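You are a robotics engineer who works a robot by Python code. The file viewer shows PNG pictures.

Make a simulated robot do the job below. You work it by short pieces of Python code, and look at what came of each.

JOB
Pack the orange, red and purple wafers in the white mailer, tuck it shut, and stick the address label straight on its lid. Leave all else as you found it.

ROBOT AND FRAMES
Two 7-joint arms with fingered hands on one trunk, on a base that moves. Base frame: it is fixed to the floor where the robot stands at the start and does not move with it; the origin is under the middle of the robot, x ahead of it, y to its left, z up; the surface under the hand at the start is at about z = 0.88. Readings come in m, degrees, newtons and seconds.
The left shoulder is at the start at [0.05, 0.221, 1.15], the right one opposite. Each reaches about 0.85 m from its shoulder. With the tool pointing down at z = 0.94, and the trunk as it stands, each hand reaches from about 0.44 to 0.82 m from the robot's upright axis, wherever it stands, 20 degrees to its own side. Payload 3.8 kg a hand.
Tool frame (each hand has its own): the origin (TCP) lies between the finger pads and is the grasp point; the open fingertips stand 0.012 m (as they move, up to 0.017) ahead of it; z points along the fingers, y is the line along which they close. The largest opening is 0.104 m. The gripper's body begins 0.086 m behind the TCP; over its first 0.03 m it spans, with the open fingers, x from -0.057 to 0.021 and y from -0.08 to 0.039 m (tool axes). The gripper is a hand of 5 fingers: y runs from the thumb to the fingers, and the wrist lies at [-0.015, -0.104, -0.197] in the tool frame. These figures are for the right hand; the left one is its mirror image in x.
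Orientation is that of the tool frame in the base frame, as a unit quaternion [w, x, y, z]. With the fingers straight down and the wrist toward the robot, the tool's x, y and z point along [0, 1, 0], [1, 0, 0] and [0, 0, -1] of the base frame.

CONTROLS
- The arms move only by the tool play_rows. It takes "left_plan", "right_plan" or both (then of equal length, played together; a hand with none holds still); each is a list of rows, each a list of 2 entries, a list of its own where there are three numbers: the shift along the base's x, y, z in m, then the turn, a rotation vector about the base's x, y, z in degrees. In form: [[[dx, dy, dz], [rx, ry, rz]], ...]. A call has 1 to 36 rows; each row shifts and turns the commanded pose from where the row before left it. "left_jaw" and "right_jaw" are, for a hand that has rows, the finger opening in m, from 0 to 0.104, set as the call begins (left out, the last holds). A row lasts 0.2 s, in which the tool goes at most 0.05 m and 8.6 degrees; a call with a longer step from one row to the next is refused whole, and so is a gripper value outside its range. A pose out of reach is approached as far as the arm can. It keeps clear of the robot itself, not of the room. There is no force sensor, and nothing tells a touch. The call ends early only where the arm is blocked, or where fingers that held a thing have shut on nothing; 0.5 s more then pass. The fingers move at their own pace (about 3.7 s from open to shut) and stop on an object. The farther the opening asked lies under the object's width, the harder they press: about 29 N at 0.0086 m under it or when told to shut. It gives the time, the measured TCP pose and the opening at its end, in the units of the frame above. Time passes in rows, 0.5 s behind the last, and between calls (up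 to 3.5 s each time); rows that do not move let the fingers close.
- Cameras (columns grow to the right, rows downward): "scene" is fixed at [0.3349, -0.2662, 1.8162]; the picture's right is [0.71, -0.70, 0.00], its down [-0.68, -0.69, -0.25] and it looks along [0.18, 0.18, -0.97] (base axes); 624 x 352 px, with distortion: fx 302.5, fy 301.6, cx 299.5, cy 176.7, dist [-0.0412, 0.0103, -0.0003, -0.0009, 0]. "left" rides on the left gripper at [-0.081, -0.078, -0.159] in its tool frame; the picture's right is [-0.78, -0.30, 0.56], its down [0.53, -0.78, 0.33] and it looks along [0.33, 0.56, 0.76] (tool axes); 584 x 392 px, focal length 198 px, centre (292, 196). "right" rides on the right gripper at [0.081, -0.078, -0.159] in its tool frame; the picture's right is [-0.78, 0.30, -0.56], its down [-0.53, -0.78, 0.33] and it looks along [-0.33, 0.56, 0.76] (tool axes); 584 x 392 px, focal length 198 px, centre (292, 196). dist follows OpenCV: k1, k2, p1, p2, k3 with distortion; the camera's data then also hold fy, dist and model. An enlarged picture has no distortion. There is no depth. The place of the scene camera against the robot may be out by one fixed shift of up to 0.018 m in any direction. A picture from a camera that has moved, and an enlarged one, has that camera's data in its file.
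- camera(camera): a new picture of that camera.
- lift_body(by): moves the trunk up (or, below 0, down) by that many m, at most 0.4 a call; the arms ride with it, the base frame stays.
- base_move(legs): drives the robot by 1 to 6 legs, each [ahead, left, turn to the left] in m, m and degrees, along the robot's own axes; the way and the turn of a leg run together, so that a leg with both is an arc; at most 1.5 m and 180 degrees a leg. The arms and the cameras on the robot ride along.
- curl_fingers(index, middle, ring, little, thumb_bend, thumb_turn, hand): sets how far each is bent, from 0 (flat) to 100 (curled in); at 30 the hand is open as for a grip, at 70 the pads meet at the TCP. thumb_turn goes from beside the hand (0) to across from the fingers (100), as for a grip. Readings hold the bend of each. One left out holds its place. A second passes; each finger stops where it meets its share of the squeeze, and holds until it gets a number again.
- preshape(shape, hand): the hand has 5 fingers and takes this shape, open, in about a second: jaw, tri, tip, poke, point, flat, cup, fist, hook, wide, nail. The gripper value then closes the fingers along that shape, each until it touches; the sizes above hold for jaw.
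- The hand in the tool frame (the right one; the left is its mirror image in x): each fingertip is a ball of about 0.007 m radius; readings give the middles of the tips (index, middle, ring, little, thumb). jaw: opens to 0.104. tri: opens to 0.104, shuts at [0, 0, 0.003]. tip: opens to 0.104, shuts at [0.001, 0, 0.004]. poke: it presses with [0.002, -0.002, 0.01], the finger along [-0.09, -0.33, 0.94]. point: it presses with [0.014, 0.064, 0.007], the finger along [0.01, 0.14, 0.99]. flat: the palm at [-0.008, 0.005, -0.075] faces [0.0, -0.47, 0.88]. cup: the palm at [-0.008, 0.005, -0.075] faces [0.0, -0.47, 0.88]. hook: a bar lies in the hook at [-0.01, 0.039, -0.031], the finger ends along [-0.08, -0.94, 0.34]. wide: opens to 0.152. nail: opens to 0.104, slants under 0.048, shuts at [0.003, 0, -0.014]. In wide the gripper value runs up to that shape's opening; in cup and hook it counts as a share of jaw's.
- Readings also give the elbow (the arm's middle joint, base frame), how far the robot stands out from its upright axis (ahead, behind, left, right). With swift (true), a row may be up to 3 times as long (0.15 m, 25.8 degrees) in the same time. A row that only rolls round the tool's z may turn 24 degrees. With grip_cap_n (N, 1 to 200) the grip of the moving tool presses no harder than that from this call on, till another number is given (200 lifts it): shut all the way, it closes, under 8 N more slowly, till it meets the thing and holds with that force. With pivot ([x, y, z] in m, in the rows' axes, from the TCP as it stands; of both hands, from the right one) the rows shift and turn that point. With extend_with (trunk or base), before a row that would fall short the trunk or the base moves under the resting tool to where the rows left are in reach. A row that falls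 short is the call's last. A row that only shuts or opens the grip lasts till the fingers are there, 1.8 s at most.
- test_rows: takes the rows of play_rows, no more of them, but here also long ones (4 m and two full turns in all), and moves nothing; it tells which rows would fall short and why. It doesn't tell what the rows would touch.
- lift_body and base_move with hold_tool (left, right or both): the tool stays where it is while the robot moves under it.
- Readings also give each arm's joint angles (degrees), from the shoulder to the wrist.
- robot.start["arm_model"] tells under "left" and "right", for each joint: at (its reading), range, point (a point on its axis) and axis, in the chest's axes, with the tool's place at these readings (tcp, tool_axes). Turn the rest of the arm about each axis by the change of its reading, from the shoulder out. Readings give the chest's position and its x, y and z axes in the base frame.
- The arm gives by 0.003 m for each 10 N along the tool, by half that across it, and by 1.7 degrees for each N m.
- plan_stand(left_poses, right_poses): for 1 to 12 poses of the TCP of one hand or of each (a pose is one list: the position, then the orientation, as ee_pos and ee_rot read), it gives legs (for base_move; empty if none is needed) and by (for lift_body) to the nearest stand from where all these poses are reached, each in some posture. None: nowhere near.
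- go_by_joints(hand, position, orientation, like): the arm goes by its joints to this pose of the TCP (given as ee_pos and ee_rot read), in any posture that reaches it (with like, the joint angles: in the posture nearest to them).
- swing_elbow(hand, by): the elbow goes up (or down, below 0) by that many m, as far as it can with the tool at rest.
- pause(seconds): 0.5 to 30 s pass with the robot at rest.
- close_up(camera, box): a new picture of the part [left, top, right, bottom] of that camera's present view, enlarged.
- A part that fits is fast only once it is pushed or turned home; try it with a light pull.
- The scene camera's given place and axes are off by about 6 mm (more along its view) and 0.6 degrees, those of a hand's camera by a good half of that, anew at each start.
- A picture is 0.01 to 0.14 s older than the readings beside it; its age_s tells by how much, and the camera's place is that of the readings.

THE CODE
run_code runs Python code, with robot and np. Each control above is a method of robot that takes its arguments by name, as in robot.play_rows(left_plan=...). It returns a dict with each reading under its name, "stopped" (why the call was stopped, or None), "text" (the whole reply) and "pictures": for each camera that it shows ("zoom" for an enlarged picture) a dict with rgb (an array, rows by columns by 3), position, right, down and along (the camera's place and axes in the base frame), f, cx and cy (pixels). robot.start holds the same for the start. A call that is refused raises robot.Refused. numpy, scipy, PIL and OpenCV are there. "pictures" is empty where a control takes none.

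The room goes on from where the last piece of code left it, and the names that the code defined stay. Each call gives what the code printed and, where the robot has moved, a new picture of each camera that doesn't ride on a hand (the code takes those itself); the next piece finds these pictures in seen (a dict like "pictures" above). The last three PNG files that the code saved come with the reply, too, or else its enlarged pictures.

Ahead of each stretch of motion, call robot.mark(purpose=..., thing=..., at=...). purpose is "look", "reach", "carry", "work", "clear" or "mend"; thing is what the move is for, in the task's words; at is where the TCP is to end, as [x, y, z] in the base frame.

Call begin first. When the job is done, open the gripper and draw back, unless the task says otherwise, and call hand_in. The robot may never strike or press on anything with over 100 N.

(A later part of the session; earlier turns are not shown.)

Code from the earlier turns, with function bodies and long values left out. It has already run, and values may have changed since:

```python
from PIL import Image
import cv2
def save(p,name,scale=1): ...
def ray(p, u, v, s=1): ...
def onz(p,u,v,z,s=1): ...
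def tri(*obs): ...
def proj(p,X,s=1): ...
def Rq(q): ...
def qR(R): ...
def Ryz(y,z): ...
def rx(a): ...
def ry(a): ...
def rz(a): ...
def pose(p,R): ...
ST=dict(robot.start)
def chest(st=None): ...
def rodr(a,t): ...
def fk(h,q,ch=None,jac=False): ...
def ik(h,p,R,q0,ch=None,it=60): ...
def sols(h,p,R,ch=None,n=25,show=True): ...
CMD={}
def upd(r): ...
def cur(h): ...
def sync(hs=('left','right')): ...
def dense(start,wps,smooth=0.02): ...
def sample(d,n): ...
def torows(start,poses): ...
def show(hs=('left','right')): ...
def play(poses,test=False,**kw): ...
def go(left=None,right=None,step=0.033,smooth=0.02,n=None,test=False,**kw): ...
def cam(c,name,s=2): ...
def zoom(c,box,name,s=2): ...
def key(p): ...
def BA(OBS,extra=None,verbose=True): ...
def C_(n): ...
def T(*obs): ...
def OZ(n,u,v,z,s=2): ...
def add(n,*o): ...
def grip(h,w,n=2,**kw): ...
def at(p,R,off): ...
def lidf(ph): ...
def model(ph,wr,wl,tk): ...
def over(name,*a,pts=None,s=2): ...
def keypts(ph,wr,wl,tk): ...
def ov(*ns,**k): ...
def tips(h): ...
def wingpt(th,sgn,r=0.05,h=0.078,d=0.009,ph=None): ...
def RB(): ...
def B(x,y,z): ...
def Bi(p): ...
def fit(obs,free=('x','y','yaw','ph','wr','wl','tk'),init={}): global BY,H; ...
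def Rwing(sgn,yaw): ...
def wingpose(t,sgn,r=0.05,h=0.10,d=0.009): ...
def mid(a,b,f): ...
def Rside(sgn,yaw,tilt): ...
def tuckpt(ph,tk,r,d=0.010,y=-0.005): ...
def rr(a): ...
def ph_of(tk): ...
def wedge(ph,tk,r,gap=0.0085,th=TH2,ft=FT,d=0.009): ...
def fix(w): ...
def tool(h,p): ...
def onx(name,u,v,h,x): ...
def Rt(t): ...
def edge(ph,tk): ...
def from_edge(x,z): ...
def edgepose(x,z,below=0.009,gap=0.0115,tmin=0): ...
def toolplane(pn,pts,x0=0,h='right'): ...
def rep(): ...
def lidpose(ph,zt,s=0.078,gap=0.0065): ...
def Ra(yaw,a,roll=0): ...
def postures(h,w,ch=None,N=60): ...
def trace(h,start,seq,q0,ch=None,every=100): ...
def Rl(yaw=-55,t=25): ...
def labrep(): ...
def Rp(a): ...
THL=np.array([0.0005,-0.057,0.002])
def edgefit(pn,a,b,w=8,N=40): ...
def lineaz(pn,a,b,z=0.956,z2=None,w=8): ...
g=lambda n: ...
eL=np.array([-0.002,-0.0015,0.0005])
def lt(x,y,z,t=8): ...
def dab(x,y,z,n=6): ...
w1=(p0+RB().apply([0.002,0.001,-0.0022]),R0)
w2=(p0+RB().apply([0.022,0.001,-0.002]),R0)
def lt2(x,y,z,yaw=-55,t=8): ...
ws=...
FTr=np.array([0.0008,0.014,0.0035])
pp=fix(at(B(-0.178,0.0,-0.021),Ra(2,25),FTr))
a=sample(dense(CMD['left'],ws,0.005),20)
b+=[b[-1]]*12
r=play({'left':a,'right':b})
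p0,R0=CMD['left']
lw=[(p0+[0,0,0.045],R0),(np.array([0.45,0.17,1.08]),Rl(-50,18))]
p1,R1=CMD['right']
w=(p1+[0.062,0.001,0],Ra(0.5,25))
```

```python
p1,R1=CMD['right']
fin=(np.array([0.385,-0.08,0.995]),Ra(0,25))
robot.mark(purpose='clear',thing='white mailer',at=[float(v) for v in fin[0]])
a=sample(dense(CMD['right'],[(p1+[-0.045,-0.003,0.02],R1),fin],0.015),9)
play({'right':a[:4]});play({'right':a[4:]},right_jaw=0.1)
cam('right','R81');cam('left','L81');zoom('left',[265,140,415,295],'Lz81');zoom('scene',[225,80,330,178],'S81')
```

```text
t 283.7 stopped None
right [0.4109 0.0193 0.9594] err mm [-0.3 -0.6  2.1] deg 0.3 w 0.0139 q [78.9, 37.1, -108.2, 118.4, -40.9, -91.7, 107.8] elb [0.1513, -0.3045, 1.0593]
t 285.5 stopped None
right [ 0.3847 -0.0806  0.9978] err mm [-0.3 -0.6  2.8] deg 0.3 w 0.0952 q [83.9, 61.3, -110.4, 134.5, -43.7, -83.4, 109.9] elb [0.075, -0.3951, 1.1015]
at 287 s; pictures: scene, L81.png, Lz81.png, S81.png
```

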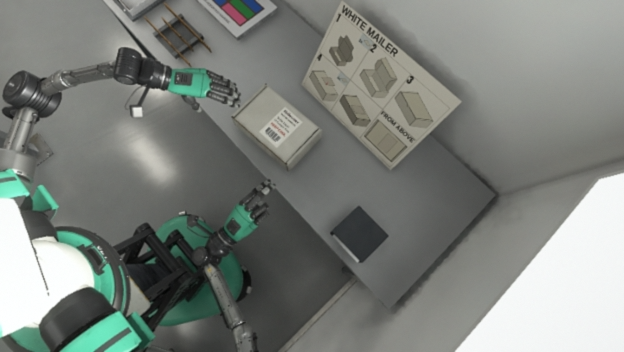

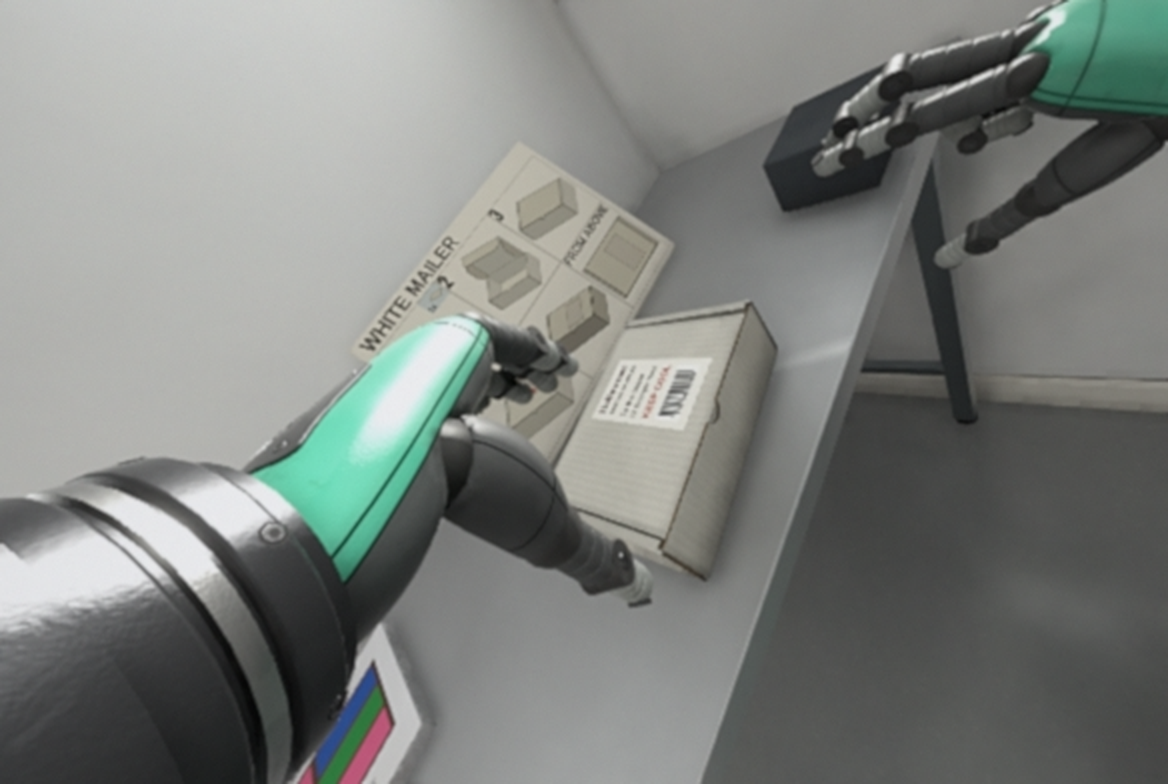

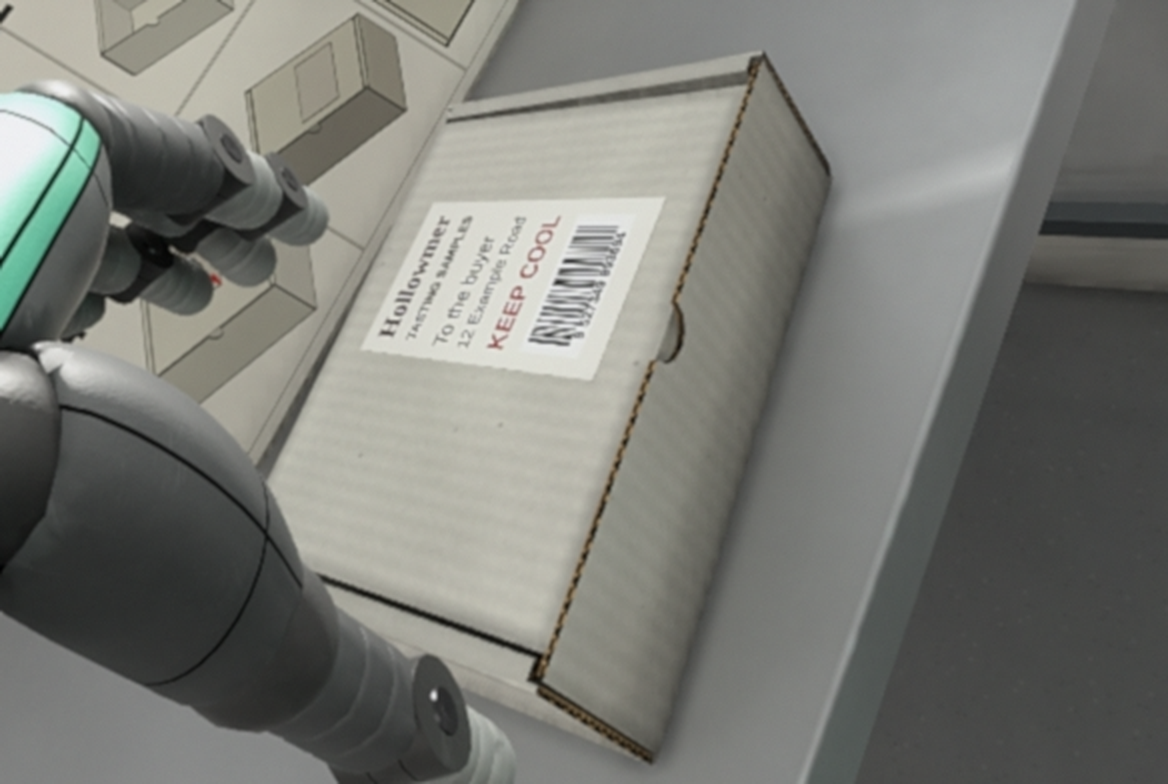

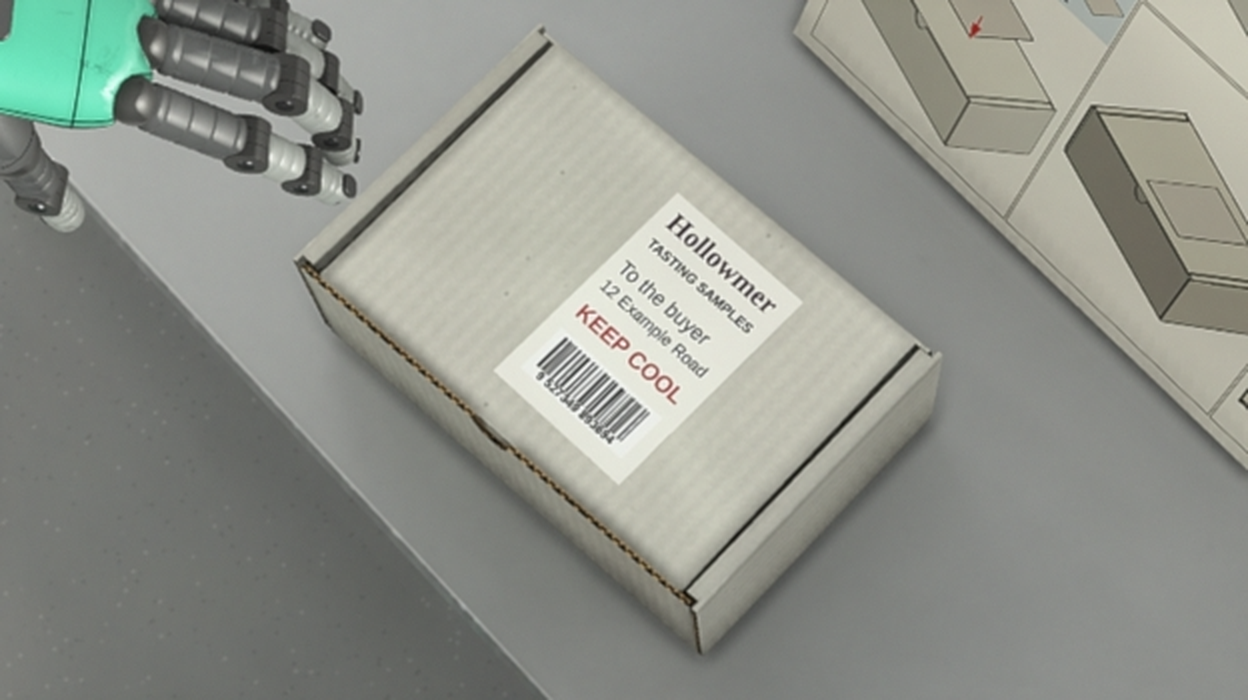

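```python
fit([('FLt','S81',295,259),('BRt','S81',942,354),('BLt','S81',541,25),('FRt','S81',696,607),('FRb','S81',702,656),('FLt','Lz81',537,691),('FLb','Lz81',651,764),('FRt','Lz81',762,51),('FRb','Lz81',832,176),('BRt','Lz81',450,105)],free=('x','y','yaw'),init=dict(x=638))
print('centre',B(-0.077,0,0),'moved',np.linalg.norm(B(-0.077,0,0)[:2]-[0.5655,0.0728]))
for k,(s_,l_) in dict(TL=((677,192),(433,202)),TR=((803,300),None),BR=((620,485),(666,197)),BL=((493,372),(591,380))).items():
    print(k,Bi(OZ('S81',*s_,0.955 if k[0]=='T' else 0.9535)))
print([Bi(T(('S81',*a_),('Lz81',*b_))[0]) for a_,b_ in [((677,192),(360,349)),((803,300),(433,202)),((620,485),(666,197)),((493,372),(591,380))]])
lineaz('S81',(677,192),(803,300));lineaz('S81',(556,38),(914,338));lineaz('S81',(803,300),(620,485),0.9555,0.9535);lineaz('S81',(912,347),(688,589),w=3)
print('hands',np.array([Bi(t) for t in tips('left')]),np.array([Bi(t) for t in tips('right')]))
s0=robot.start['pictures']['scene']['rgb'];s1=robot.camera(camera='scene')['pictures']['scene']['rgb']
Image.fromarray(cv2.resize(np.vstack([s0,s1]),None,fx=2,fy=2,interpolation=cv2.INTER_CUBIC)).save('cmp.png')
```

```text
{'x': 639.2, 'y': 76.5, 'z': 956.0, 'roll': 0.0, 'pitch': 0.0, 'yaw': 3.9, 'ph': 90.0, 'wr': 88.0, 'wl': 88.0, 'tk': 90.0} [1.7 1.7 1.3 1.5 1.3 0.9 1.1 2.  0.5 2.1]
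centre [0.5624 0.0713 0.956 ] moved 0.0034420237978660534
TL [-0.0192  0.019  -0.001 ]
TR [-0.0204 -0.0566 -0.001 ]
BR [-0.1351 -0.0557 -0.0025]
BL [-0.1343  0.0202 -0.0025]
[array([-0.0215,  0.0166,  0.0038]), array([-0.0229, -0.0588,  0.004 ]), array([-0.1357, -0.0564, -0.0006]), array([-0.1346,  0.0193,  0.0003])]
S81 [-0.0195  0.0186  0.    ] [-0.0214 -0.057   0.    ] az 88.56 res 0.06
S81 [-0.002   0.1105  0.    ] [-0.0014 -0.1043  0.    ] az 90.16 res 0.12
S81 [-0.0206 -0.0574 -0.0005] [-0.1351 -0.0551 -0.0025] az -1.15 res 0.12
S81 [-0.0055 -0.1058  0.    ] [-0.1501 -0.1097  0.    ] az 1.55 res 0.73
hands [[-0.1512  0.0594  0.1409]
 [-0.1385  0.0697  0.1399]
 [-0.1251  0.0806  0.1431]
 [-0.1188  0.0974  0.1604]
 [-0.2198  0.1477  0.1047]] [[-0.2369 -0.1325  0.0926]
 [-0.2389 -0.1497  0.092 ]
 [-0.3194 -0.1607  0.0586]
 [-0.3271 -0.1715  0.0603]
 [-0.2872 -0.1376 -0.0113]]
at 289 s; pictures: cmp.png
```

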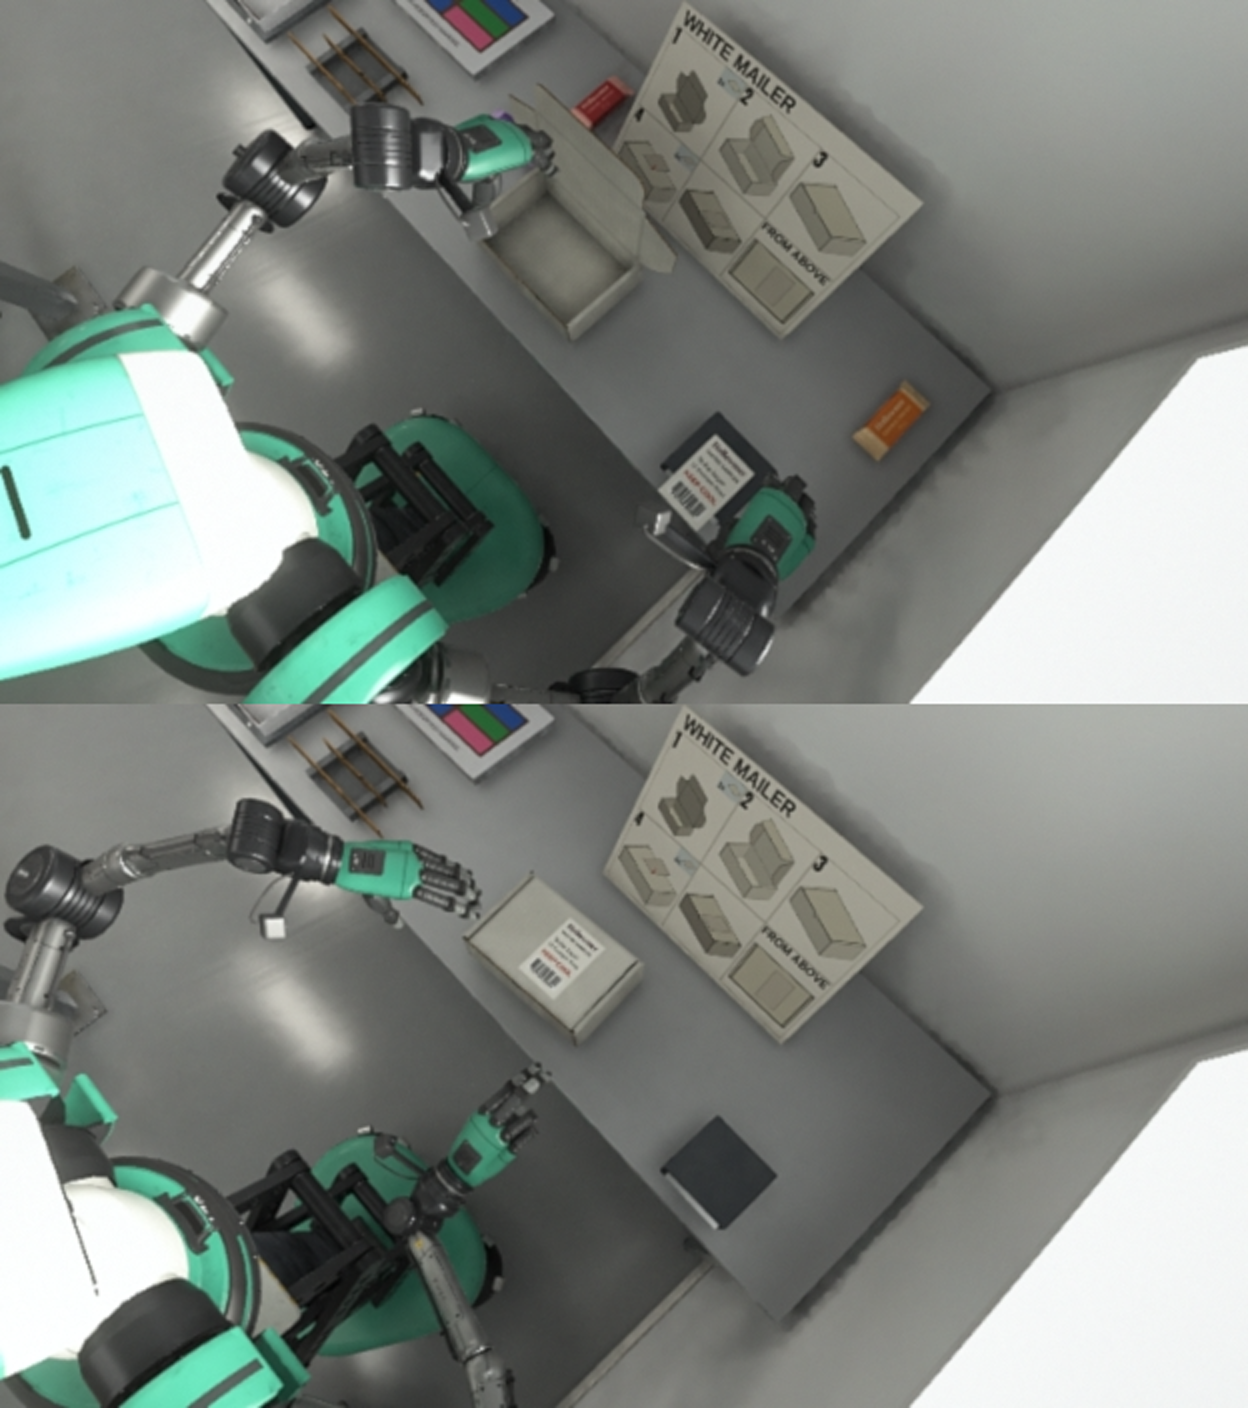

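Request:
hand_in()

```text
Handed in.
```

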